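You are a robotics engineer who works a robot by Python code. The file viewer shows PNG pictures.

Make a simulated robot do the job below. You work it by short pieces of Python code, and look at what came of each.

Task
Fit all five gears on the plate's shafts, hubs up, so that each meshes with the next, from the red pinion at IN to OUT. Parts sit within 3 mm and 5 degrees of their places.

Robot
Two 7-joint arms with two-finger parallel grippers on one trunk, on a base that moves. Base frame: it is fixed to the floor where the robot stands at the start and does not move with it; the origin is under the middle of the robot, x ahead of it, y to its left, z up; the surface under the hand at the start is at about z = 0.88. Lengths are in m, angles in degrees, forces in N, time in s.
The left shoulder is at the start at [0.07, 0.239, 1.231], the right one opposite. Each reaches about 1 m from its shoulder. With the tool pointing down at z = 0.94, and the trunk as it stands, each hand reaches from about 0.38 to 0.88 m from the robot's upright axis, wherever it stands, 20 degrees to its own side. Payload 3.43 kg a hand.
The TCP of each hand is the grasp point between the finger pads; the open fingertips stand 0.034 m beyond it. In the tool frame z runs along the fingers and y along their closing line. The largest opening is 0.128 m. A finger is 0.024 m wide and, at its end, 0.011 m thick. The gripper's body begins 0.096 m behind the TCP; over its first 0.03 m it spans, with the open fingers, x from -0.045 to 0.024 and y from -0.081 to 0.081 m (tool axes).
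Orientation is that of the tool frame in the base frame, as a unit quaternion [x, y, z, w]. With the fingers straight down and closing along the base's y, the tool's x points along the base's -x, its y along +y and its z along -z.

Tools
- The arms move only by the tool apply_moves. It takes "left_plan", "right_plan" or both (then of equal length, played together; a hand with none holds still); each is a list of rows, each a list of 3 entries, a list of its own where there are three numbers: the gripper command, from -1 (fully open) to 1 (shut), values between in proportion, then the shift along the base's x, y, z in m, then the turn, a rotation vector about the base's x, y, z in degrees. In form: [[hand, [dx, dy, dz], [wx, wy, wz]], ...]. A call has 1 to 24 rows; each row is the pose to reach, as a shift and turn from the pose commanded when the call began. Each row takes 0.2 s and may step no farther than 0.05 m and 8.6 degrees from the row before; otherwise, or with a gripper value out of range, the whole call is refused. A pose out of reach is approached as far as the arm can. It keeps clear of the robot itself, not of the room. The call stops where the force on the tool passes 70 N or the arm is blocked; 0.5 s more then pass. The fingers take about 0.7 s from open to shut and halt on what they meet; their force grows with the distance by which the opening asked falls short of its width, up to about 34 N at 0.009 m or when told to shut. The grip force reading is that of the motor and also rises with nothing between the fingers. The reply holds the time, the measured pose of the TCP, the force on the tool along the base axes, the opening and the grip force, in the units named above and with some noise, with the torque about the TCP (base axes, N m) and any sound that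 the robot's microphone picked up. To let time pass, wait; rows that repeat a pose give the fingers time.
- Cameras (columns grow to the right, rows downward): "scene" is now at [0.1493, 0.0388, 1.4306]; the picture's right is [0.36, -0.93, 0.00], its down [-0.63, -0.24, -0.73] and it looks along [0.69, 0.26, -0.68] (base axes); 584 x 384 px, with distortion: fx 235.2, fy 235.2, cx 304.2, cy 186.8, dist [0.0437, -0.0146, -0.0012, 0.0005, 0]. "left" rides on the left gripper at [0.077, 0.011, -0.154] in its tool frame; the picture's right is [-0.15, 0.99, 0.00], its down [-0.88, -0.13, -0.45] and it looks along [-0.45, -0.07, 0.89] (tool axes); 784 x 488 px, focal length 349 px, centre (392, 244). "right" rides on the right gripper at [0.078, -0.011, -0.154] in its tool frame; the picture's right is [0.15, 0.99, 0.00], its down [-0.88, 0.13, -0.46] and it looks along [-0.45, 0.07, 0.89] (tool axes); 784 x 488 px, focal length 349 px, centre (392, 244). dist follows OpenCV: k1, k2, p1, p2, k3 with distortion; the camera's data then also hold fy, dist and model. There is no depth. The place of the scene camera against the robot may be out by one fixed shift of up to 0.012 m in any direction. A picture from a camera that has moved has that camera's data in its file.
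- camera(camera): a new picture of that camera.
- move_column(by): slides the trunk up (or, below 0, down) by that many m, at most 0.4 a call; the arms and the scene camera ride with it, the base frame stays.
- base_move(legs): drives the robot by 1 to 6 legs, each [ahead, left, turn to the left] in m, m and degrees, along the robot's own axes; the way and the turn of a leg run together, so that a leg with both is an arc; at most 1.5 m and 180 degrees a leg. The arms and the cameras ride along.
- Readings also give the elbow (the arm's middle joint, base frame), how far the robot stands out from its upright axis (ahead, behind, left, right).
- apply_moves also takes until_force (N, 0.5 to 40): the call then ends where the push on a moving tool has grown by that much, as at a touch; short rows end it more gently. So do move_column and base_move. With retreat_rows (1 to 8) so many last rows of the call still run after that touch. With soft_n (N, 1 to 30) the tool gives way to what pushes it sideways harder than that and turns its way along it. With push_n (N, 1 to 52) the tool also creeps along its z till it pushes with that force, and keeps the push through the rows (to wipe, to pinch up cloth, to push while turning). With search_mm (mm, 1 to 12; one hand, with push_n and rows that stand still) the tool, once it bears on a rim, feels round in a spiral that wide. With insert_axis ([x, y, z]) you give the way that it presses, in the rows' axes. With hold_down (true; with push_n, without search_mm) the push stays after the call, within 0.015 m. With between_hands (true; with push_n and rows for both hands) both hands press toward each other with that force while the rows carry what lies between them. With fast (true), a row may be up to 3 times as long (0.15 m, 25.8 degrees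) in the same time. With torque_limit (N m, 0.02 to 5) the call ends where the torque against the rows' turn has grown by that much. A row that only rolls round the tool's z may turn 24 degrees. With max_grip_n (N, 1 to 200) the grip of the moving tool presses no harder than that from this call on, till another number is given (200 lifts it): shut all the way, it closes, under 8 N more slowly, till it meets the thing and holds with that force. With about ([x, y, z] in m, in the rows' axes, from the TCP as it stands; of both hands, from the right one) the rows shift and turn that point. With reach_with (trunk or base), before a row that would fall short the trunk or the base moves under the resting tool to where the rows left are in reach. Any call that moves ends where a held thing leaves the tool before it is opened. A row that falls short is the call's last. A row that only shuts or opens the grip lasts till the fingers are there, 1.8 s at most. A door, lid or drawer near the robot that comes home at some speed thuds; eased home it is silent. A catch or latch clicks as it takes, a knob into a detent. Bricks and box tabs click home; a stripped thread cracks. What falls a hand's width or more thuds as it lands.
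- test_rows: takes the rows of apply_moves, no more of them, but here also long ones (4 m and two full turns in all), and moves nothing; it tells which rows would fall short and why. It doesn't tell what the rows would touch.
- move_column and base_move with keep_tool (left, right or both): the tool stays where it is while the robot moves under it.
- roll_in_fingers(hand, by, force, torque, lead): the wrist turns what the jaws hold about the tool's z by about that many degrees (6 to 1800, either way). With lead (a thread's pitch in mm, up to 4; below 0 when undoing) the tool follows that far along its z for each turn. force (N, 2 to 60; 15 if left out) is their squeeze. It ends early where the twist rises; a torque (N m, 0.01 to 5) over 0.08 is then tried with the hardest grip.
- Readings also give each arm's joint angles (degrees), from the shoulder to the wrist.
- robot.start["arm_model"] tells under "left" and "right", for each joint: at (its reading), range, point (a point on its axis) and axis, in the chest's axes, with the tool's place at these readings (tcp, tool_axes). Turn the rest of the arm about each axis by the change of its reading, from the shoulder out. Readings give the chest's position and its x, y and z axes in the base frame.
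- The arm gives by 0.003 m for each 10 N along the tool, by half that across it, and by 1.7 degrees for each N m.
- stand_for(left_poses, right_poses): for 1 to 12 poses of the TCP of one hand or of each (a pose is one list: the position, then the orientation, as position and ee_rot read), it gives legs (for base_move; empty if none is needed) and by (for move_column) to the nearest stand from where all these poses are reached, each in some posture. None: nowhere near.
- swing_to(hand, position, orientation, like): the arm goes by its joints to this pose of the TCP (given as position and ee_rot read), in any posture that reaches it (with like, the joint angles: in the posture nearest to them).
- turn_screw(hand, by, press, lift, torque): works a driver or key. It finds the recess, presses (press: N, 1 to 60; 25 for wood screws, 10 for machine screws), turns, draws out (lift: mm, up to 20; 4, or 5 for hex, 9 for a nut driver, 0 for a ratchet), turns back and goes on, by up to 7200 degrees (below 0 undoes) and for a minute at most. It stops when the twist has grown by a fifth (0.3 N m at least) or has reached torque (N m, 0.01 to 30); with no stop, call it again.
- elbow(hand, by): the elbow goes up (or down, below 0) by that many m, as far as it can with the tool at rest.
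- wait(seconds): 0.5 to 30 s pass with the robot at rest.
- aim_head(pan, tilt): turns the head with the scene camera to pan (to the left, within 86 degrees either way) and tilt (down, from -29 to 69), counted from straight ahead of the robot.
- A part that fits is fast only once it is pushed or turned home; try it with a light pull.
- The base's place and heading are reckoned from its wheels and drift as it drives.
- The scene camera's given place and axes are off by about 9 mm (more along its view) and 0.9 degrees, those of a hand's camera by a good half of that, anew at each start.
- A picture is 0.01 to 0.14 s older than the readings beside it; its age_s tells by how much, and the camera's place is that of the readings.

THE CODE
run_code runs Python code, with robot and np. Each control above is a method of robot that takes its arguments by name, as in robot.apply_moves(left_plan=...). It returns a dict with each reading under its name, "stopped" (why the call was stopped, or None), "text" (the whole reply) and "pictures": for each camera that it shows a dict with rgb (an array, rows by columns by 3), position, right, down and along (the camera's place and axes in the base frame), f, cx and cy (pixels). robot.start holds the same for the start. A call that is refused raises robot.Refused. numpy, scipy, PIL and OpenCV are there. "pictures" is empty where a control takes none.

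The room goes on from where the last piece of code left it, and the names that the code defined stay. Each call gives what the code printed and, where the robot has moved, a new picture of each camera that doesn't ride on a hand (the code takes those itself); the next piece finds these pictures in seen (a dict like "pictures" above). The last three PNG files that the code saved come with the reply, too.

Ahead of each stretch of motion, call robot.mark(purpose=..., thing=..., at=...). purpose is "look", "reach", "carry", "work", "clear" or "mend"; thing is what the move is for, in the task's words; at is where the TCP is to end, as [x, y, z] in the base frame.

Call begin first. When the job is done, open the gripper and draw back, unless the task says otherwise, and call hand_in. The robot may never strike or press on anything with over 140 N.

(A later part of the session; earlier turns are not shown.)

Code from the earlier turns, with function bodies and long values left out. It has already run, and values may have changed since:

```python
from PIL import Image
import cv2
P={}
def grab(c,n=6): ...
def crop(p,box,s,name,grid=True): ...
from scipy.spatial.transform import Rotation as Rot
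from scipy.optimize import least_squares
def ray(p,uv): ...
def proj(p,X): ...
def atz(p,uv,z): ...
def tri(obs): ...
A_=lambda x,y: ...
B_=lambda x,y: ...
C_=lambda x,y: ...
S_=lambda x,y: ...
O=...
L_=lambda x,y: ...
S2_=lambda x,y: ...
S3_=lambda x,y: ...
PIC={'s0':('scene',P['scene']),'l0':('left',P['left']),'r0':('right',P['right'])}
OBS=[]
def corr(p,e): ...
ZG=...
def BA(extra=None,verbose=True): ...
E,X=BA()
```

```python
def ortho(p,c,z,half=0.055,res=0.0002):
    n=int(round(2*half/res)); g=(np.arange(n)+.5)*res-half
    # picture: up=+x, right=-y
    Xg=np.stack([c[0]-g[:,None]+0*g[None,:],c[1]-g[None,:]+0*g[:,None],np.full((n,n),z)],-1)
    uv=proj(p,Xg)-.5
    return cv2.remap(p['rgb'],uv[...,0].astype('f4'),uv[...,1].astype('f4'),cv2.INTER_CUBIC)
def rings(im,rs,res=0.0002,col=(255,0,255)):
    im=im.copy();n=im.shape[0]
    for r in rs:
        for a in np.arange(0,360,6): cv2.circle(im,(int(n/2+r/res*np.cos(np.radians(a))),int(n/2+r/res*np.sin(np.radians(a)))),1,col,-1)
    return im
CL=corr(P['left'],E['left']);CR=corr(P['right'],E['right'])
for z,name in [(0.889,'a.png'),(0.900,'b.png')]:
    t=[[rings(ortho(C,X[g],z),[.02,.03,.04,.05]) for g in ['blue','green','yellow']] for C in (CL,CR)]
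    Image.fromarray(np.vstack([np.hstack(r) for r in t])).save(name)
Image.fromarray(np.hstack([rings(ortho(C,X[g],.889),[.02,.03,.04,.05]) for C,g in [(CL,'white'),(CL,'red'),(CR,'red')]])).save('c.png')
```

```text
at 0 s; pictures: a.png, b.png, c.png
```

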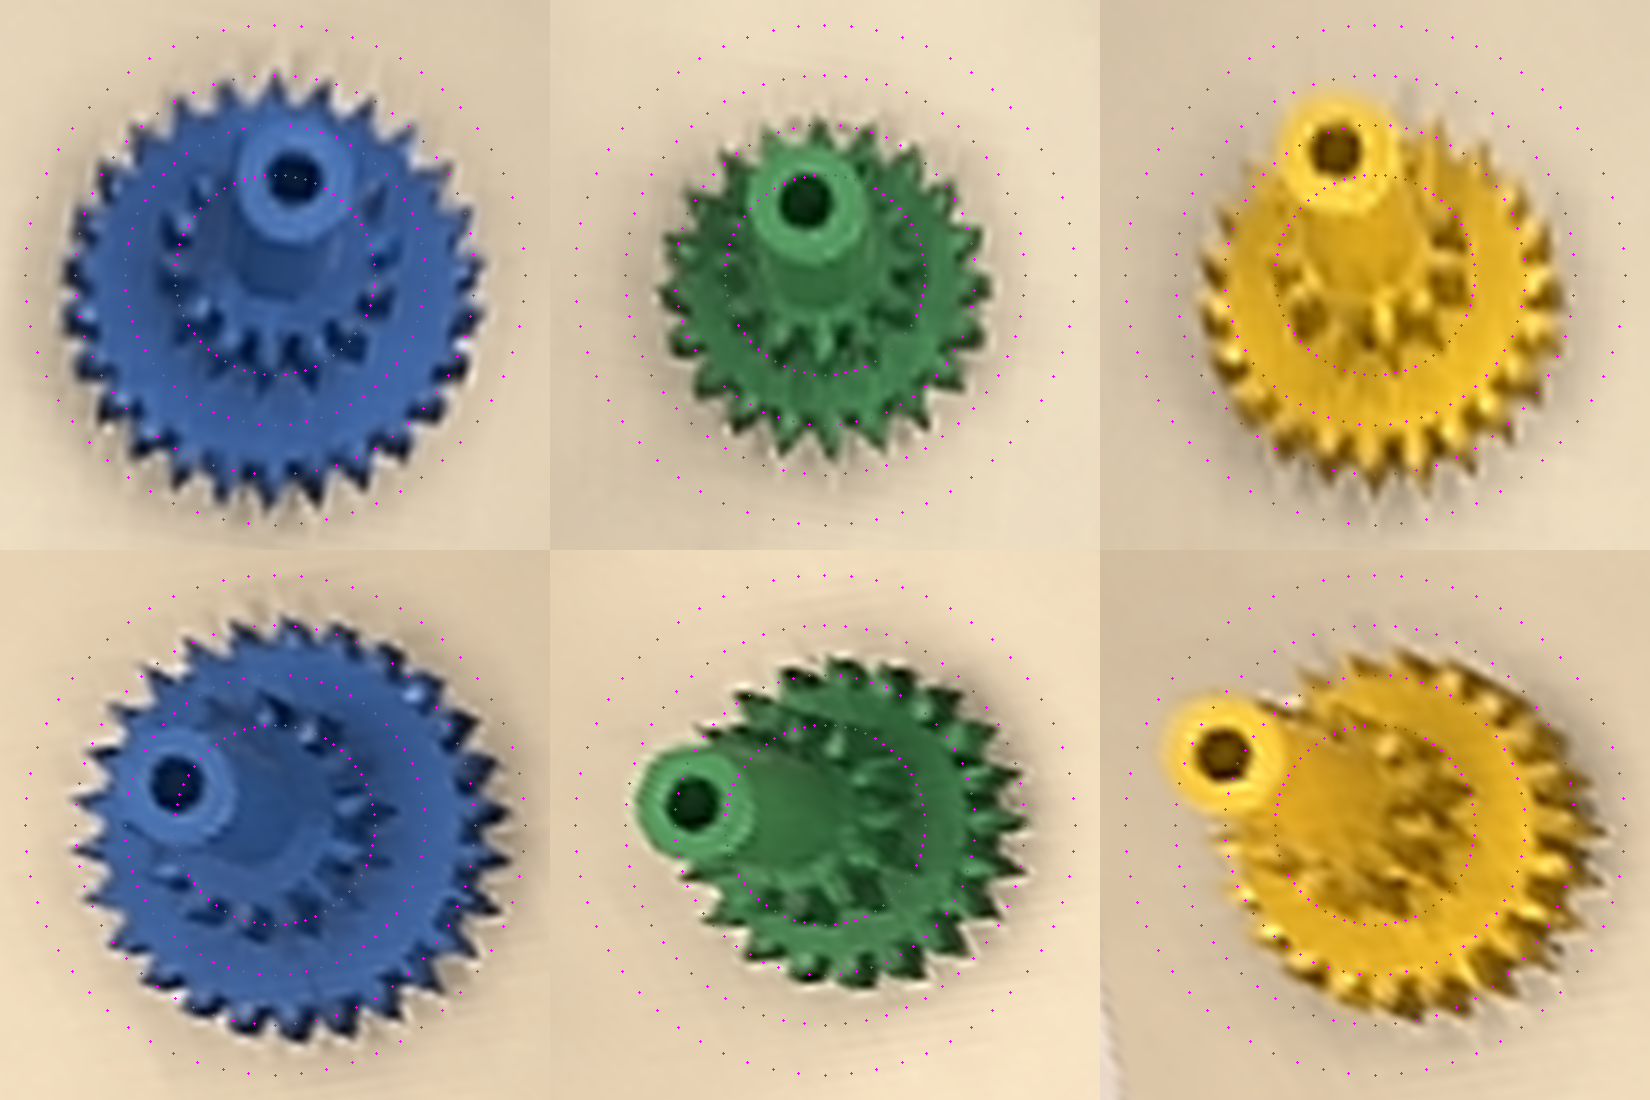

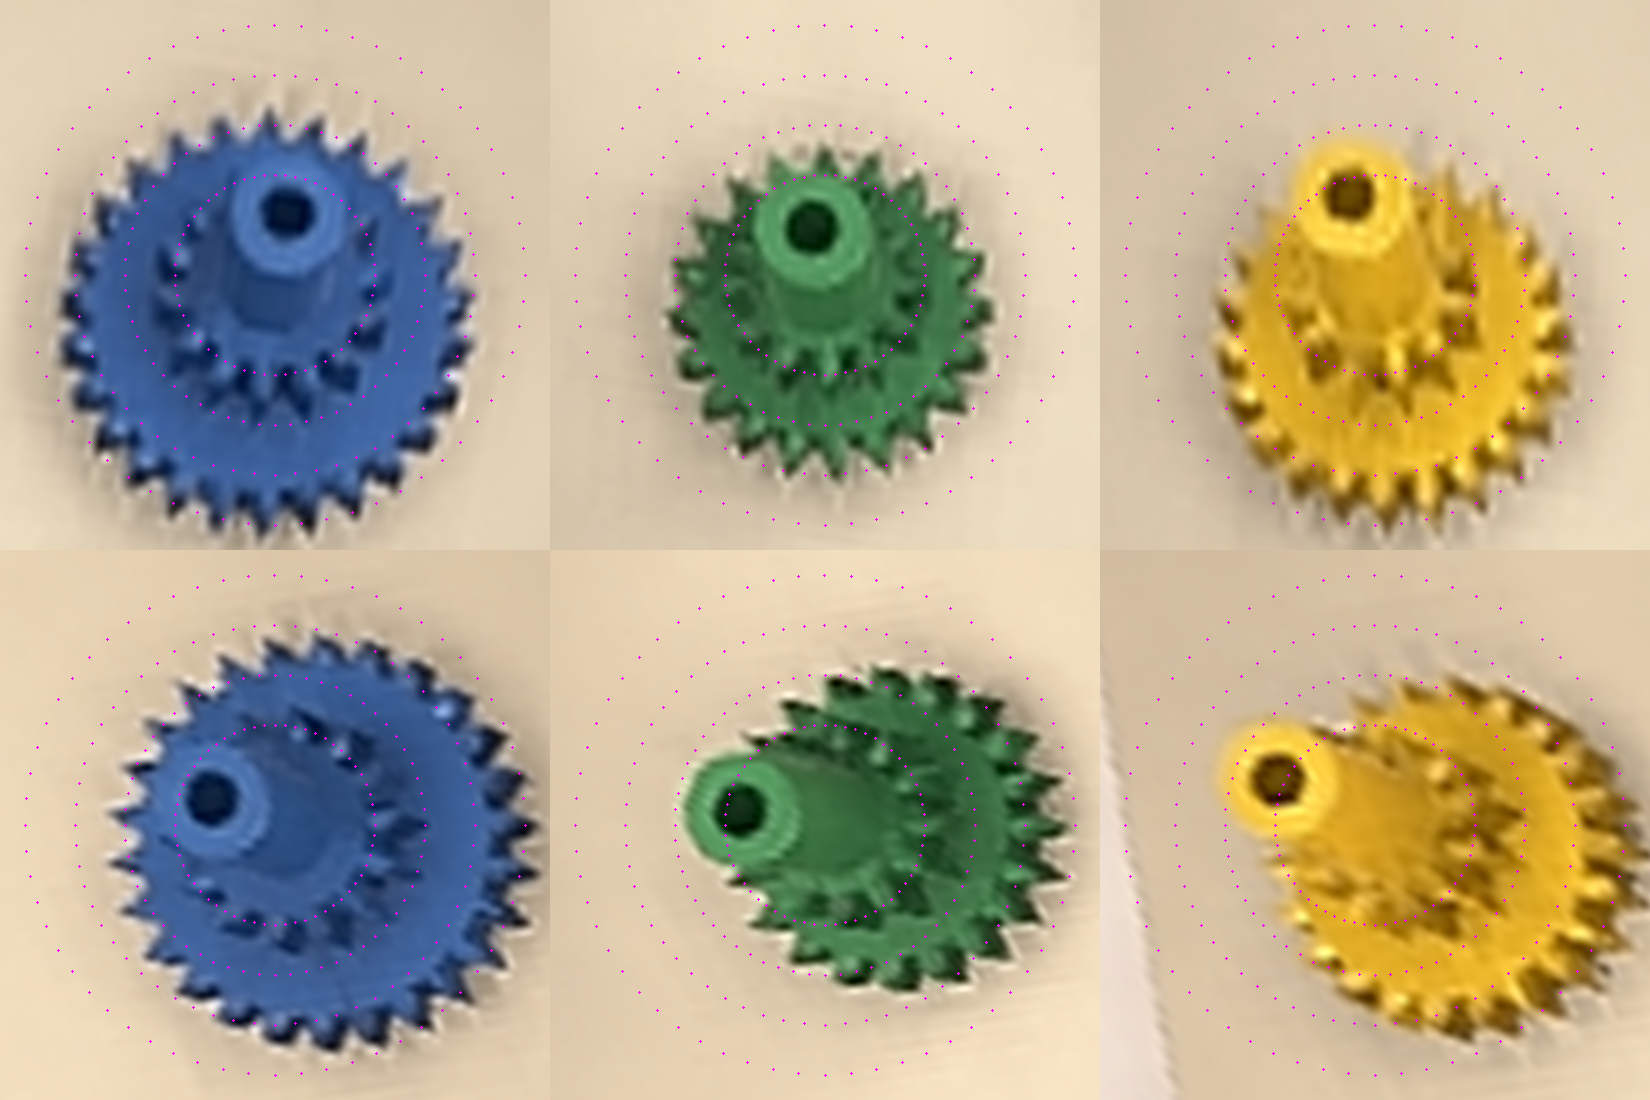

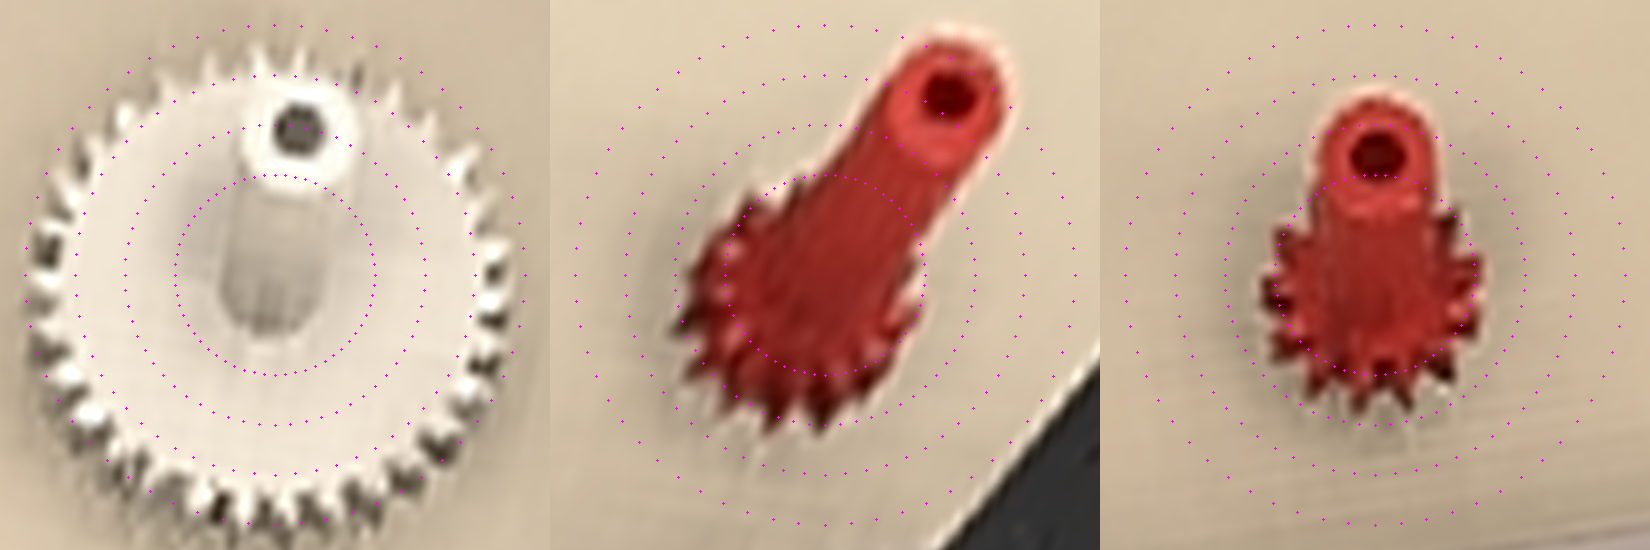

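```python
CS=corr(P['scene'],E['scene'])
print('table corner',tri([(CL,(494,133)),(CR,(752,86)),(CS,(172,237))]))
for uv in [(243,129),(501,149),(583,290)]: print(atz(CS,uv,.875))
print('post bolt',tri([(CL,(735,67)),(CS,(47,176))]))
print('post mid',tri([(CL,(548,58)),(CS,(133,270))]))
for z in (1.0,1.05,1.1): print(z,[atz(CS,uv,z) for uv in [(20,143),(100,100),(215,46)]])
q=[0,1,0,0]
print(robot.stand_for(right_poses=[[.824,.006,.936]+q,[.824,.006,1.04]+q,[.662,.1755,.955]+q,[.662,.1755,1.04]+q],left_poses=[[.672,.52,.936]+q,[.504,.453,.936]+q,[.723,.319,.936]+q,[.696,-.03,.99]+q,[.696,-.03,1.06]+q,[.651,.123,.955]+q])['text'])
print(robot.test_rows(right_plan=[[0,[.25,-.02,-.2],[0,0,0]],[0,[.302,-.025,-.33],[0,0,0]],[0,[.14,.145,-.22],[0,0,0]],[0,[.14,.145,-.31],[0,0,0]]])['text'])
for uv in [(233,94),(300,82),(340,10)]: print('base',atz(CL,uv,.2))
```

```text
table corner (array([0.3863, 0.5432, 0.867 ]), [array([0.9, 1.9]), array([-2. , -2.3]), array([-0.7, -0.4])])
[0.9818 0.6711 0.875 ]
[ 1.1615 -0.3966  0.875 ]
[ 0.5875 -0.449   0.875 ]
post bolt (array([0.3102, 0.6541, 1.1213]), [array([ 0.5, -0.7]), array([ 0.3, -0.1])])
post mid (array([0.2986, 0.6609, 0.758 ]), [array([-0.1,  0.2]), array([-0.1,  0.1])])
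1.0 [array([0.4594, 1.1818, 1.    ]), array([0.8051, 1.2629, 1.    ]), array([1.8061, 1.3832, 1.    ])]
1.05 [array([0.4224, 1.0463, 1.05  ]), array([0.7273, 1.1178, 1.05  ]), array([1.61  , 1.2239, 1.05  ])]
1.1 [array([0.3855, 0.9108, 1.1   ]), array([0.6495, 0.9727, 1.1   ]), array([1.414 , 1.0646, 1.1   ])]
legs: [[0.225, 0.0, 0.0]]
by: 0.1
right hand would fall short: row 2, 3 (row 2: the arm is stretched; short by 0.066 m and 0.0 degrees; another posture of the arm reaches the last pose; with reach_with the robot looks for a place from which the rows are in reach)
base [ 0.2735 -0.1057  0.2   ]
base [0.2717 0.1144 0.2   ]
base [0.105  0.2796 0.2   ]
at 0 s; pictures: scene
```

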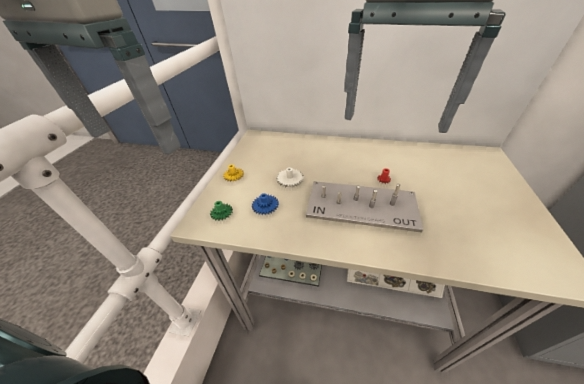

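```python
RP=[[.824,.006,.936],[.824,.006,1.04],[.662,.1755,.955],[.662,.1755,1.04]]
LP=[[.672,.52,.936],[.504,.453,.936],[.577,.341,.936],[.723,.319,.936],[.696,-.03,.99],[.696,-.03,1.06],[.651,.123,.955]]
for p in RP: print('R',p,robot.stand_for(right_poses=[p+q])['text'].replace('\n',' '))
for p in LP: print('L',p,robot.stand_for(left_poses=[p+q])['text'].replace('\n',' '))
AM=robot.start['arm_model']
def fk(h,j):
    m=AM[h];R=np.eye(3);t=np.zeros(3);pts=[]
    for i in range(7):
        p=np.array(m['point'][i]);a=np.array(m['axis'][i]);a=a/np.linalg.norm(a)
        pts.append(R@p+t)
        Ri=Rot.from_rotvec(a*np.radians(j[i]-m['at'][i])).as_matrix()
        t=t+R@(p-Ri@p);R=R@Ri
    return R@np.array(m['tcp'])+t,R@np.array(m['tool_axes']).T,np.array(pts)
def ik(h,p,yaw,chest,j0):
    Rt=Rot.from_euler('z',yaw,degrees=True).as_matrix()@np.diag([-1,1,-1.]);rg=np.array(AM[h]['range'])
    def f(j):
        t,R,_=fk(h,j);return np.r_[(t+chest-p)*1e3,np.degrees(Rot.from_matrix(R@Rt.T).as_rotvec())*5,(j-j0)*.02]
    s=least_squares(f,np.clip(j0,rg[:,0]+3,rg[:,1]-3),bounds=(rg[:,0]+2,rg[:,1]-2));return s.x,np.linalg.norm(s.fun[:6]),fk(h,s.x)[2][3]+chest
for dx,dz in [(.15,0),(.15,.08),(.2,.1)]:
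    ch=np.array([.008+dx,.004,1.228+dz]);print(dx,dz)
    for h,PP in (('right',RP),('left',LP)):
        j=np.array(AM[h]['at'])
        for p in PP:
            j,e,el=ik(h,np.array(p),0,ch,j);print(h,p,j.round(),round(e,1),el.round(2))
```

```text
R [0.824, 0.006, 0.936] legs: [[0.15, 0.15, 0.0]] by: 0.0
R [0.824, 0.006, 1.04] legs: [[0.15, 0.15, 0.0]] by: 0.0
R [0.662, 0.1755, 0.955] legs: [[0.15, 0.0, 0.0]] by: 0.0
R [0.662, 0.1755, 1.04] legs: [[0.15, 0.0, 0.0]] by: 0.0
L [0.672, 0.52, 0.936] legs: [[0.075, 0.0, 0.0]] by: 0.0
L [0.504, 0.453, 0.936] legs: [] by: 0.0
L [0.577, 0.341, 0.936] legs: [] by: 0.0
L [0.723, 0.319, 0.936] legs: [[0.075, 0.0, 0.0]] by: 0.0
L [0.696, -0.03, 0.99] legs: [[0.075, 0.0, 0.0]] by: 0.0
L [0.696, -0.03, 1.06] legs: [[0.075, 0.0, 0.0]] by: 0.0
L [0.651, 0.123, 0.955] legs: [] by: 0.0
0.15 0
right [0.824, 0.006, 0.936] [  84.   10.  -89.   75.  -96.   88. -116.] 0.0 [ 0.65 -0.28  1.18]
right [0.824, 0.006, 1.04] [  92.   10.  -85.   75.  -90.   95. -115.] 0.0 [ 0.65 -0.28  1.24]
right [0.662, 0.1755, 0.955] [ 84.  -6. -89.  87. -96.  91. -87.] 0.0 [ 0.65 -0.16  1.19]
right [0.662, 0.1755, 1.04] [ 91.  -6. -84.  87. -89.  96. -87.] 0.0 [ 0.65 -0.16  1.24]
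left [0.672, 0.52, 0.936] [ -48.  118.   20.  103.  -76.   57. -154.] 0.0 [0.4  0.61 1.35]
left [0.504, 0.453, 0.936] [ -41.   88.   30.  136.  -98.   84. -134.] 0.0 [0.25 0.67 1.21]
left [0.577, 0.341, 0.936] [ -61.  118.   41.  134.  -95.   65. -113.] 0.0 [0.43 0.61 1.32]
left [0.723, 0.319, 0.936] [ -64.  135.   42.  108.  -79.   57. -128.] 0.0 [0.52 0.53 1.35]
left [0.696, -0.03, 0.99] [-64. 145.  62. 123. -80.  51. -98.] 157.9 [0.56 0.46 1.38]
left [0.696, -0.03, 1.06] [-64. 145.  70. 121. -75.  60. -99.] 141.7 [0.56 0.46 1.38]
left [0.651, 0.123, 0.955] [-64. 145.  52. 125. -85.  55. -98.] 49.0 [0.56 0.47 1.37]
0.15 0.08
right [0.824, 0.006, 0.936] [  78.    9.  -93.   71.  -99.   82. -117.] 0.0 [ 0.64 -0.28  1.22]
right [0.824, 0.006, 1.04] [  86.   11.  -89.   75.  -94.   90. -115.] 0.0 [ 0.65 -0.28  1.28]
right [0.662, 0.1755, 0.955] [  78.   -6.  -94.   85. -102.   87.  -89.] 0.0 [ 0.64 -0.16  1.22]
right [0.662, 0.1755, 1.04] [ 84.  -6. -88.  87. -96.  92. -87.] 0.0 [ 0.65 -0.16  1.27]
left [0.672, 0.52, 0.936] [ -60.  120.   21.  100.  -79.   47. -153.] 0.0 [0.43 0.61 1.4 ]
left [0.504, 0.453, 0.936] [ -50.   97.   19.  133. -109.   65. -129.] 0.0 [0.29 0.67 1.32]
left [0.577, 0.341, 0.936] [ -64.  128.   27.  130. -106.   48. -104.] 0.0 [0.49 0.57 1.41]
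left [0.723, 0.319, 0.936] [ -64.  145.   24.  107.  -77.   37. -128.] 12.0 [0.56 0.48 1.44]
left [0.696, -0.03, 0.99] [-64. 145.  53. 125. -86.  43. -97.] 186.1 [0.56 0.47 1.45]
left [0.696, -0.03, 1.06] [-64. 145.  61. 123. -81.  50. -98.] 160.8 [0.56 0.46 1.46]
left [0.651, 0.123, 0.955] [-64. 145.  41. 127. -93.  43. -96.] 86.9 [0.56 0.47 1.45]
0.2 0.1
right [0.824, 0.006, 0.936] [  76.   13.  -94.   82. -102.   82. -109.] 0.0 [ 0.69 -0.3   1.23]
right [0.824, 0.006, 1.04] [  84.   14.  -89.   87.  -96.   89. -107.] 0.0 [ 0.7  -0.31  1.28]
right [0.662, 0.1755, 0.955] [  75.   -6.  -95.   92. -105.   87.  -81.] 0.0 [ 0.68 -0.16  1.22]
right [0.662, 0.1755, 1.04] [ 81.  -6. -89.  95. -98.  93. -79.] 0.0 [ 0.69 -0.16  1.26]
left [0.672, 0.52, 0.936] [ -58.  115.   18.  108.  -89.   46. -147.] 0.0 [0.45 0.63 1.4 ]
left [0.504, 0.453, 0.936] [ -58.   86.   26.  137. -116.   71. -131.] 0.0 [0.28 0.67 1.3 ]
left [0.577, 0.341, 0.936] [ -64.  131.   18.  136. -120.   43.  -91.] 0.0 [0.55 0.56 1.43]
left [0.723, 0.319, 0.936] [ -64.  145.   20.  114.  -88.   33. -116.] 8.7 [0.61 0.48 1.46]
left [0.696, -0.03, 0.99] [-64. 145.  51. 130. -90.  41. -91.] 186.6 [0.61 0.47 1.47]
left [0.696, -0.03, 1.06] [-64. 145.  59. 129. -84.  49. -93.] 158.8 [0.61 0.46 1.48]
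left [0.651, 0.123, 0.955] [ -64.  145.   38.  133. -100.   41.  -88.] 92.1 [0.61 0.47 1.47]
at 0 s; pictures: scene
```

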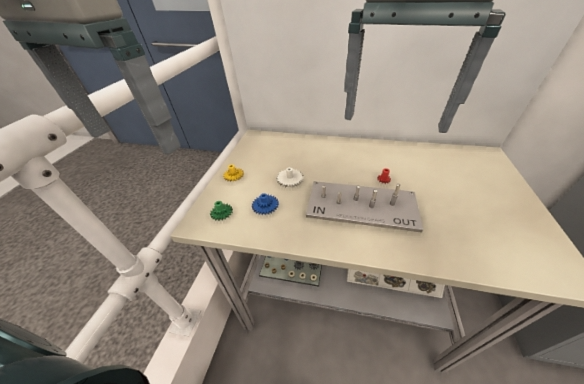

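```python
seq=[[.824,.006,.936],[.662,.1755,1.03],[.662,.1755,.955],[.672,.52,.936],[.651,.123,.955],[.577,.341,.936],[.683,.076,.966],[.504,.453,.936],[.669,.027,.977],[.723,.319,.936],[.696,-.03,1.06],[.696,-.03,.99]]
def raild(p):
    a=np.array([.3,.67,1.17]);d=np.array([.985,.174,0]);v=p-a;return np.linalg.norm(v-d*(v@d))
rg=np.array(AM['left']['range'])
def ev(bx,by,th,dz,v=False):
    Rb=Rot.from_euler('z',th,degrees=True).as_matrix();b=np.array([bx,by,0]);ch=np.array([.008,.004,1.228+dz])
    j=np.array(AM['left']['at']);mm=99;rd=9;em=0;j4=200
    for p in seq:
        j,e,el=ik('left',Rb.T@(np.array(p)-b),0,ch,j);el=Rb@el+b
        mm=min(mm,(j-rg[:,0]).min(),(rg[:,1]-j).min());rd=min(rd,raild(el));em=max(em,e);j4=min(j4,j[3])
        if v: print(p,j.round(),el.round(2),round(raild(el),2))
    return round(mm),round(rd,2),round(em),round(j4),(Rb@np.array([.522,.031,0])+b)[:2].round(2)
for th in (-30,-40,-50):
    for bx,by in [(0,0),(.05,0),(.03,-.06)]:
        for dz in (0,-.06): print(th,bx,by,dz,ev(bx,by,th,dz))
```

```text
-30 0 0 0 (2, np.float64(0.16), 73, 77, array([ 0.47, -0.23]))
-30 0 0 -0.06 (2, np.float64(0.08), 81, 72, array([ 0.47, -0.23]))
-30 0.05 0 0 (2, np.float64(0.16), 64, 84, array([ 0.52, -0.23]))
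-30 0.05 0 -0.06 (2, np.float64(0.1), 73, 85, array([ 0.52, -0.23]))
-30 0.03 -0.06 0 (2, np.float64(0.22), 92, 83, array([ 0.5 , -0.29]))
-30 0.03 -0.06 -0.06 (2, np.float64(0.15), 103, 83, array([ 0.5 , -0.29]))
-40 0 0 0 (2, np.float64(0.27), 133, 81, array([ 0.42, -0.31]))
-40 0 0 -0.06 (2, np.float64(0.12), 156, 81, array([ 0.42, -0.31]))
-40 0.05 0 0 (2, np.float64(0.24), 21, 93, array([ 0.47, -0.31]))
-40 0.05 0 -0.06 (2, np.float64(0.4), 156, 93, array([ 0.47, -0.31]))
-40 0.03 -0.06 0 (2, np.float64(0.41), 119, 83, array([ 0.45, -0.37]))
-40 0.03 -0.06 -0.06 (2, np.float64(0.34), 146, 84, array([ 0.45, -0.37]))
-50 0 0 0 (2, np.float64(0.19), 207, 88, array([ 0.36, -0.38]))
-50 0 0 -0.06 (2, np.float64(0.22), 210, 89, array([ 0.36, -0.38]))
-50 0.05 0 0 (2, np.float64(0.38), 51, 93, array([ 0.41, -0.38]))
-50 0.05 0 -0.06 (2, np.float64(0.3), 139, 94, array([ 0.41, -0.38]))
-50 0.03 -0.06 0 (2, np.float64(0.28), 96, 79, array([ 0.39, -0.44]))
-50 0.03 -0.06 -0.06 (2, np.float64(0.27), 247, 97, array([ 0.39, -0.44]))
at 0 s; pictures: none, as the robot has not moved
```

```python
def jac(h,j):
    m=AM[h];R=np.eye(3);t=np.zeros(3);pts=[];ax=[]
    for i in range(7):
        p=np.array(m['point'][i]);a=np.array(m['axis'][i]);a=a/np.linalg.norm(a)
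        pts.append(R@p+t);ax.append(R@a)
        Ri=cv2.Rodrigues(a*np.radians(j[i]-m['at'][i]))[0]
        t=t+R@(p-Ri@p);R=R@Ri
    T=R@np.array(m['tcp'])+t;pts=np.array(pts);ax=np.array(ax)
    return T,R@np.array(m['tool_axes']).T,pts,np.vstack([np.cross(ax,T-pts).T,ax.T])
def track(h,j,p,yaw):
    Rt=Rot.from_euler('z',yaw,degrees=True).as_matrix()@np.diag([-1,1,-1.]);j=j.copy()
    for it in range(45):
        T,R,pts,J=jac(h,j);e=np.r_[p-T,cv2.Rodrigues(Rt@R.T)[0].ravel()]
        if np.linalg.norm(e)<1e-3:break
        e=e/max(1,np.linalg.norm(e[:3])/.03,np.linalg.norm(e[3:])/.1)
        j+=np.degrees(J.T@np.linalg.solve(J@J.T+1e-5*np.eye(6),e))
    return j,np.linalg.norm(p-T)*1e3,pts[3]
def ev(bx,by,th,dz,wy=0,v=False):
    Rb=Rot.from_euler('z',th,degrees=True).as_matrix();b=np.array([bx,by,0]);ch=np.array([.008,.004,1.228+dz])
    j=np.array(AM['left']['at']);mm=99;rd=9;em=0;j4=200
    for p in seq:
        j,e,el=track('left',j,Rb.T@(np.array(p)-b)-ch,wy-th);el=Rb@(el+ch)+b
        mm=min(mm,(j-rg[:,0]).min(),(rg[:,1]-j).min());rd=min(rd,raild(el));em=max(em,e);j4=min(j4,j[3])
        if v: print(p,j.round(),el.round(2),round(raild(el),2))
    return round(mm),float(round(rd,2)),round(em),round(j4),(Rb@np.array([.522,.031,0])+b)[:2].round(2)
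for th in (-30,-40,-50):
    for bx,by in [(0,0),(.05,0),(.03,-.06)]:
        for dz in (0,.06): print(th,bx,by,dz,ev(bx,by,th,dz))
ev(0.03,0,-40,0,0,True)
```

```text
-30 0 0 0 (-14, 0.19, 0, 71, array([ 0.47, -0.23]))
-30 0 0 0.06 (-10, 0.27, 0, 69, array([ 0.47, -0.23]))
-30 0.05 0 0 (-18, 0.18, 0, 84, array([ 0.52, -0.23]))
-30 0.05 0 0.06 (-5, 0.21, 0, 82, array([ 0.52, -0.23]))
-30 0.03 -0.06 0 (-9, 0.19, 0, 83, array([ 0.5 , -0.29]))
-30 0.03 -0.06 0.06 (-11, 0.16, 1, 80, array([ 0.5 , -0.29]))
-40 0 0 0 (-7, 0.15, 0, 81, array([ 0.42, -0.31]))
-40 0 0 0.06 (-10, 0.13, 0, 78, array([ 0.42, -0.31]))
-40 0.05 0 0 (-5, 0.24, 0, 93, array([ 0.47, -0.31]))
-40 0.05 0 0.06 (-8, 0.14, 1, 90, array([ 0.47, -0.31]))
-40 0.03 -0.06 0 (-17, 0.3, 1, 83, array([ 0.45, -0.37]))
-40 0.03 -0.06 0.06 (-21, 0.34, 0, 81, array([ 0.45, -0.37]))
-50 0 0 0 (-17, 0.31, 0, 85, array([ 0.36, -0.38]))
-50 0 0 0.06 (-12, 0.31, 0, 83, array([ 0.36, -0.38]))
-50 0.05 0 0 (-15, 0.32, 1, 93, array([ 0.41, -0.38]))
-50 0.05 0 0.06 (-14, 0.34, 0, 91, array([ 0.41, -0.38]))
-50 0.03 -0.06 0 (-25, 0.33, 1, 79, array([ 0.39, -0.44]))
-50 0.03 -0.06 0.06 (-26, 0.35, 0, 77, array([ 0.39, -0.44]))
[0.824, 0.006, 0.936] [ -58.  128.   26.   88.  -65.   55. -123.] [0.64 0.23 1.35] 0.53
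[0.662, 0.1755, 1.03] [  16.  109.  -26.  124.  -79.   72. -115.] [0.5  0.46 1.36] 0.31
[0.662, 0.1755, 0.955] [  12.  104.  -31.  124.  -89.   67. -111.] [0.52 0.45 1.32] 0.29
[0.672, 0.52, 0.936] [  36.  120.  -85.   93.  -60.   49. -178.] [0.41 0.5  1.38] 0.28
[0.651, 0.123, 0.955] [   1.   86.   -5.  126.  -95.   90. -103.] [0.54 0.44 1.2 ] 0.27
[0.577, 0.341, 0.936] [  16.  127.  -71.  129.  -84.   32. -133.] [0.43 0.45 1.46] 0.37
[0.683, 0.076, 0.966] [ -34.  112.   15.  120.  -84.   63. -102.] [0.59 0.36 1.35] 0.39
[0.504, 0.453, 0.936] [  28.  135.  -95.  126.  -75.   25. -161.] [0.35 0.47 1.47] 0.36
[0.669, 0.027, 0.977] [-37. 124.  13. 121. -78.  53. -98.] [0.6  0.29 1.41] 0.49
[0.723, 0.319, 0.936] [  11.  114.  -50.  106.  -72.   50. -144.] [0.49 0.45 1.38] 0.33
[0.696, -0.03, 1.06] [ -36.  131.   22.  112.  -64.   61. -104.] [0.59 0.25 1.45] 0.54
[0.696, -0.03, 0.99] [ -44.  131.   21.  113.  -70.   53. -101.] [0.61 0.23 1.42] 0.54
at 0 s; pictures: none, as the robot has not moved
```

```python
robot.mark(purpose='reach',thing='red pinion',at=[.824,.006,.937])
r=robot.base_move(legs=[[0,0,-40]]);print(r['text'])
p=grab('left');PIC['l1']=('left',p);Image.fromarray(p['rgb']).save('a.png')
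p=grab('right');PIC['r1']=('right',p);Image.fromarray(p['rgb']).save('b.png')
PIC['s1']=('scene',grab('scene'))
```

```text
clock: 2.1
left_position: [0.5161, 0.0726, 1.2608]
left_ee_rot: [0.341, 0.94, 0.001, -0.002]
left_wrist_force: [-1.2, -0.4, 0.9]
left_torque: [0.03, 0.02, -0.02]
left_width: 0.1283
left_finger_force: 0.0
left_joint angles: [2.0, 119.6, 28.0, 126.4, -48.8, 93.5, -135.3]
left_elbow: [0.4586, 0.4049, 1.4581]
right_position: [0.4188, -0.3111, 1.2667]
right_ee_rot: [0.341, 0.94, 0.0, -0.001]
right_wrist_force: [-0.1, -1.0, 0.7]
right_torque: [0.02, 0.02, 0.01]
right_width: 0.1279
right_finger_force: 0.0
right_joint angles: [107.8, 9.5, -70.6, 90.6, -70.9, 111.1, -92.2]
right_elbow: [0.1846, -0.5173, 1.3704]
trunk travel left (down, up): [-0.711, 0.229]
robot x, y, heading: [0.0005, 0.0, -39.8]
stands out: [0.58, 0.299, 0.693, 0.351]
chest position: [0.0036, -0.002, 1.2303]
chest axes: [[0.7668, -0.6418, -0.0036], [0.6418, 0.7668, -0.0008], [0.0032, -0.0017, 1.0]]
head pan, tilt: [21.0, 42.5]
at 2 s; pictures: scene, a.png, b.png
```

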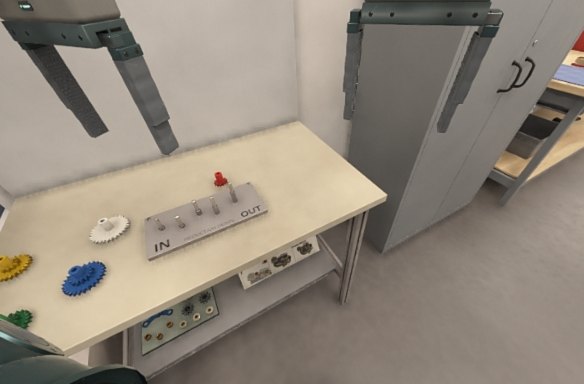

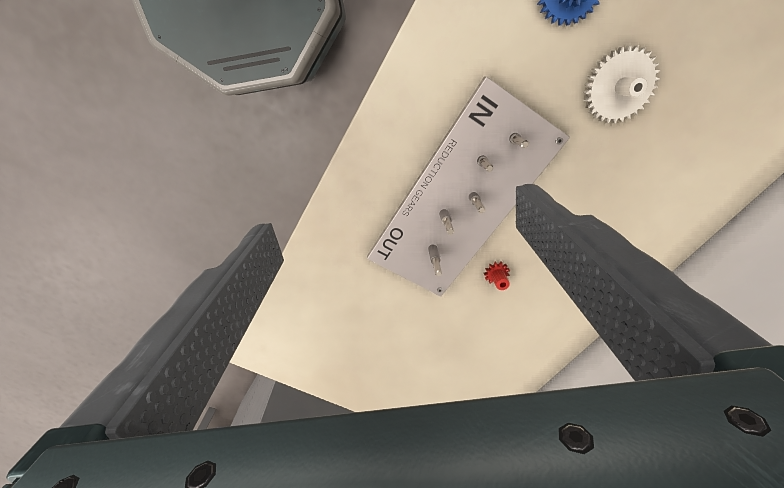

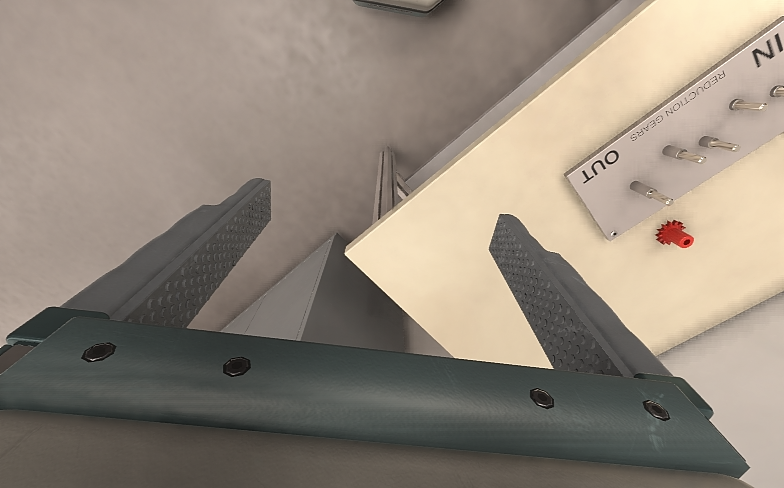

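```python
def grab(c,n=10):
    rs=[robot.camera(camera=c) for i in range(n)];ps=[r['pictures'][c] for r in rs]
    p=dict(ps[-1]); p['rgb']=np.mean([q['rgb'].astype(float) for q in ps],0).round().astype(np.uint8)
    for k in ['position','right','down','along']: p[k]=np.mean([q[k] for q in ps],0)
    p['possd']=np.std([q['position'] for q in ps],0)
    if 'left_position' in rs[0]:
        p['tcp']=np.mean([r['left_position'] for r in rs],0);p['R']=Rot.from_quat([r['left_ee_rot'] for r in rs]).mean();p['w']=np.mean([r['left_width'] for r in rs]);p['F']=np.mean([r['left_wrist_force'] for r in rs],0)
        p['tsd']=np.std([r['left_position'] for r in rs],0)
    return p
p=grab('left');PIC['l1']=('left',p);print({k:v for k,v in p.items() if k!='rgb'})
def Ry(yaw): return Rot.from_euler('z',yaw,degrees=True)*Rot.from_quat([0,1,0,0])
G=lambda w:float(1-2*w/.128)
CMD=dict(p=np.array(p.get('tcp',r['left_position'])),R=p.get('R',Rot.from_quat(r['left_ee_rot'])),g=-1.)
def plan(pts,yaw=None,g=None,step=.04,ang=7.5,n=None,gspan=(0,1),rspan=(0,1)):
    "smooth path through corner points (corners rounded)"
    W=np.array([CMD['p']]+[np.array(x,float) for x in pts])
    for it in range(3):
        if len(W)>2:
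            N=[W[0]]
            for i in range(1,len(W)-1):
                for o in (W[i-1],W[i+1]):
                    d=o-W[i];L=np.linalg.norm(d)+1e-9;N.append(W[i]+d*min(.25,.03/L))
            W=np.array(N+[W[-1]])
    s=np.r_[0,np.cumsum(np.linalg.norm(np.diff(W,axis=0),axis=1))]
    rv=np.zeros(3) if yaw is None else (Ry(yaw)*CMD['R'].inv()).as_rotvec(degrees=True)
    n=n or max(1,int(np.ceil(max(s[-1]/step,np.linalg.norm(rv)/ang/(rspan[1]-rspan[0]))*1.14)))
    g=CMD['g'] if g is None else g; rows=[]
    for i in range(1,n+1):
        u=i/n;u=u-.14*np.sin(2*np.pi*u)/(2*np.pi)
        x=np.array([np.interp(u*s[-1],s,W[:,k]) for k in range(3)])
        f=lambda sp:np.clip((u-sp[0])/(sp[1]-sp[0]),0,1)
        rows.append([float(np.clip(CMD['g']+(g-CMD['g'])*f(gspan),-1,1)),(x-CMD['p']).tolist(),(rv*f(rspan)).tolist()])
    return rows
def yawof(R): 
    M=R.as_matrix();return np.degrees(np.arctan2(-M[0,1],M[1,1]))
def show(r):
    R=Rot.from_quat(r['left_ee_rot'])
    print('t',r['clock'],'stop',r['stopped'],'p',r['left_position'],'yaw',round(yawof(R),1),'z',R.as_matrix()[:2,2].round(3),'F',r['left_wrist_force'],'T',r['left_torque'],'w',r['left_width'],r['left_finger_force'],'j',r['left_joint angles'],'el',r['left_elbow'],'chest',r['chest position'])
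def go(rows,**k):
    global LAST
    r=LAST=robot.apply_moves(left_plan=rows,**k);show(r)
    CMD['g']=rows[-1][0]
    if r['stopped'] or 'push_n' in k or 'soft_n' in k:
        CMD['p']=np.array(r['left_position']);CMD['R']=Rot.from_quat(r['left_ee_rot'])
    else:
        CMD['p']=CMD['p']+rows[-1][1];CMD['R']=Rot.from_rotvec(rows[-1][2],degrees=True)*CMD['R']
    return r
print(robot.test_rows(left_plan=plan([[.69,.05,1.10],[.824,.006,1.0],[.824,.006,.937]],10))['text'])
```

```text
{'position': array([0.466 , 0.1315, 1.4155]), 'right': array([ 0.7467,  0.6652, -0.0001]), 'down': array([ 0.5931, -0.6656,  0.453 ]), 'along': array([ 0.3012, -0.3383, -0.8915]), 'f': 349.0, 'cx': 392.0, 'cy': 244.0, 'age_s': 0.033, 'possd': array([0., 0., 0.])}
every row is in reach
at 2 s; pictures: scene
```

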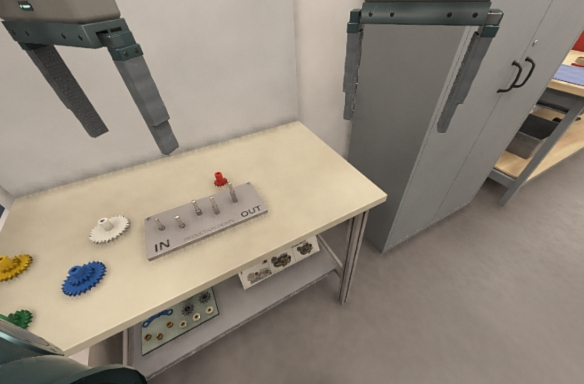

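```python
LOG=[(robot.start,P['left']),(r,PIC['l1'][1])]
def snap(name,save='a.png'):
    p=grab('left',6);PIC[name]=('left',p);LOG.append((LAST,p))
    if save: Image.fromarray(p['rgb']).resize((1568,976),Image.BICUBIC).save(save)
    return p
robot.mark(purpose='reach',thing='red pinion',at=[.824,.006,.937])
go(plan([[.70,.04,1.09]],-8));p=snap('l2')
for rr,pp in LOG:
    R=Rot.from_quat(rr['left_ee_rot']);print(R.inv().apply(pp['position']-rr['left_position']),R.inv().apply(pp['along']),R.inv().apply(pp['right']))
```

```text
t 5.1 stop None p [0.6995, 0.0422, 1.0913] yaw -8.0 z [-0.    -0.006] F [-0.4, -0.2, -0.7] T [0.04, 0.0, 0.01] w 0.1283 0.1 j [-27.2, 121.2, 19.4, 108.3, -66.4, 71.4, -121.0] el [0.5445, 0.3314, 1.4237] chest [0.0055, -0.0017, 1.2302]
[ 0.0788  0.0119 -0.1553] [-0.4496 -0.0664  0.8907] [-0.1448  0.9894  0.0007]
[ 0.0769  0.0132 -0.1544] [-0.452  -0.067   0.8895] [-0.1465  0.9892 -0.    ]
[ 0.0768  0.0126 -0.1531] [-0.4503 -0.0657  0.8904] [-0.1454  0.9893 -0.0006]
at 5 s; pictures: scene, a.png
```

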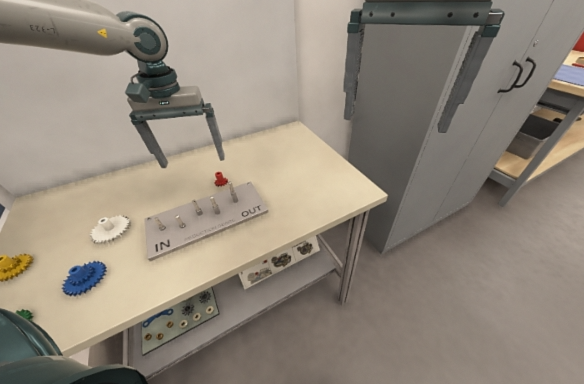

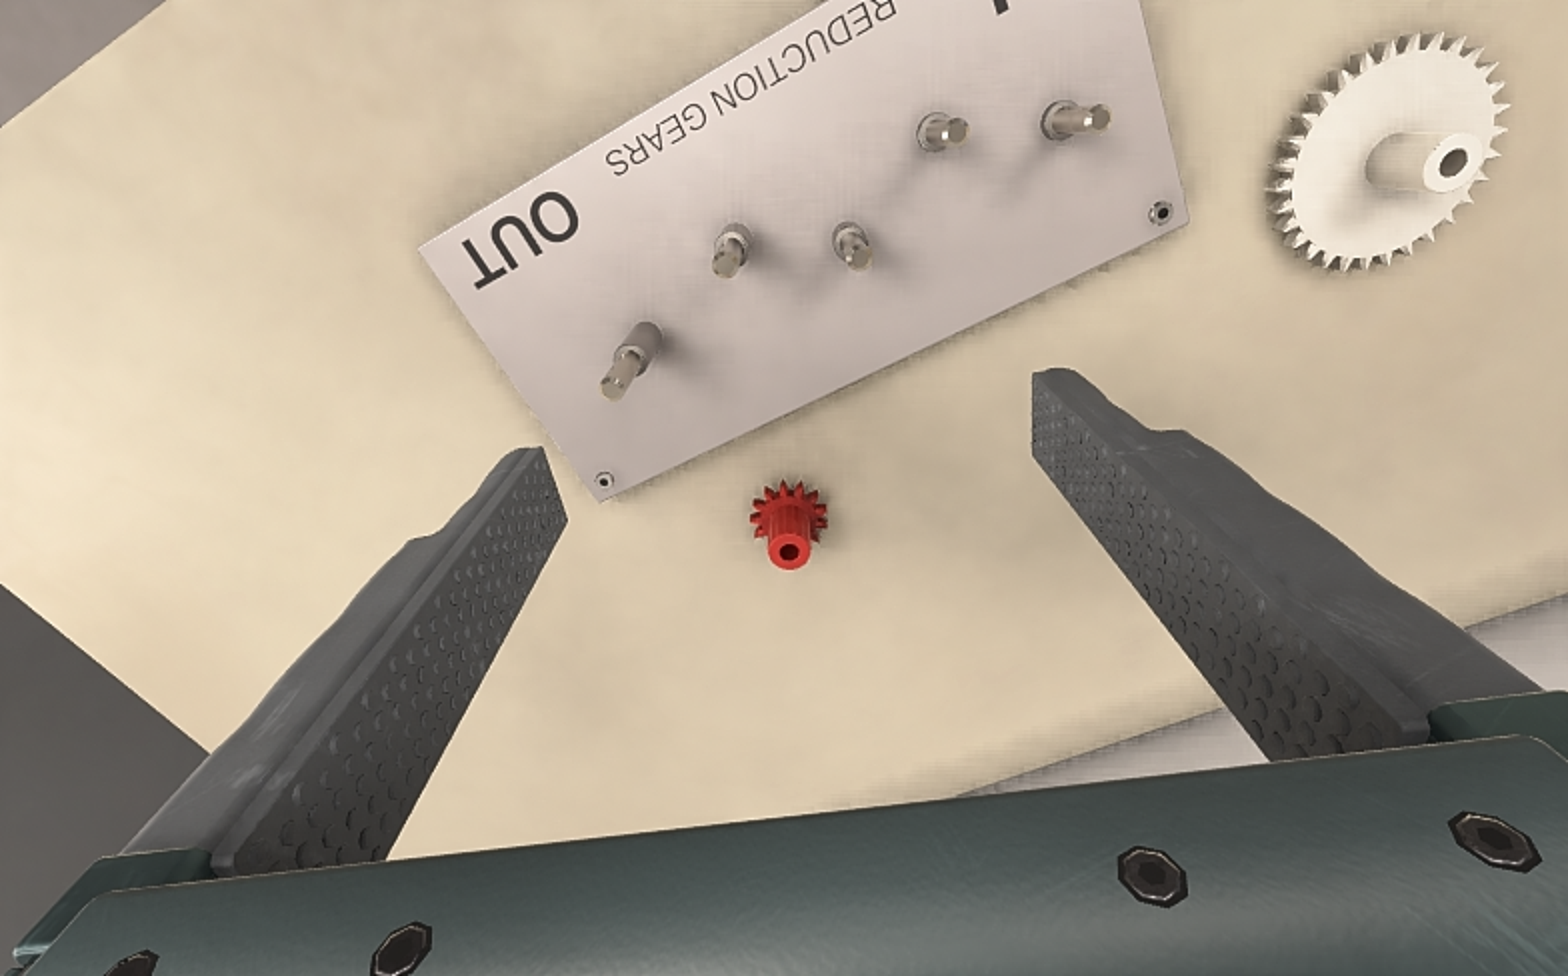

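```python
PATCH={}
def patches(key,names,save,h=16,s=10,cols=5):
    c,p=PIC[key];C=cam(key);T=[]
    for i,n in enumerate(names):
        uv=proj(C,X[n]);u0,v0=np.round(uv).astype(int)-h
        im=np.array(crop(p,(u0,v0,u0+2*h,v0+2*h),s,None));cv2.putText(im,n,(3,16),0,.6,(255,0,255),1)
        cv2.circle(im,tuple(np.round((uv-[u0,v0])*s).astype(int).tolist()),2,(0,255,255),-1)
        T.append(im);PATCH[key,n]=(u0,v0,s,(i%cols)*2*h*s,(i//cols)*2*h*s)
    while len(T)%cols:T.append(T[0]*0)
    Image.fromarray(np.vstack([np.hstack(T[i:i+cols]) for i in range(0,len(T),cols)])).save(save)
def add(key,sig=.35,**k):
    for n,(x,y) in k.items():
        u0,v0,s,ox,oy=PATCH[key,n];OBS[:]=[o for o in OBS if o[:2]!=(n,key)];OBS.append((n,key,(u0+(x-ox)/s,v0+(y-oy)/s),sig))
def cam(key): c,p=PIC[key];return corr(p,E[c])
patches('l2',['S1','S2','S3','S4','S5','red','white','scI','scO','cFI','cFO','cNO'],'a.png')
patches('l1',['S1','S2','S3','S4','S5','red','white','scI','scO','cFI','cFO','cNO','cNI'],'b.png')
patches('r1',['S3','S4','S5','red','scO','cFO','cNO','S2'],'c.png')
```

```text
at 5 s; pictures: a.png, b.png, c.png
```

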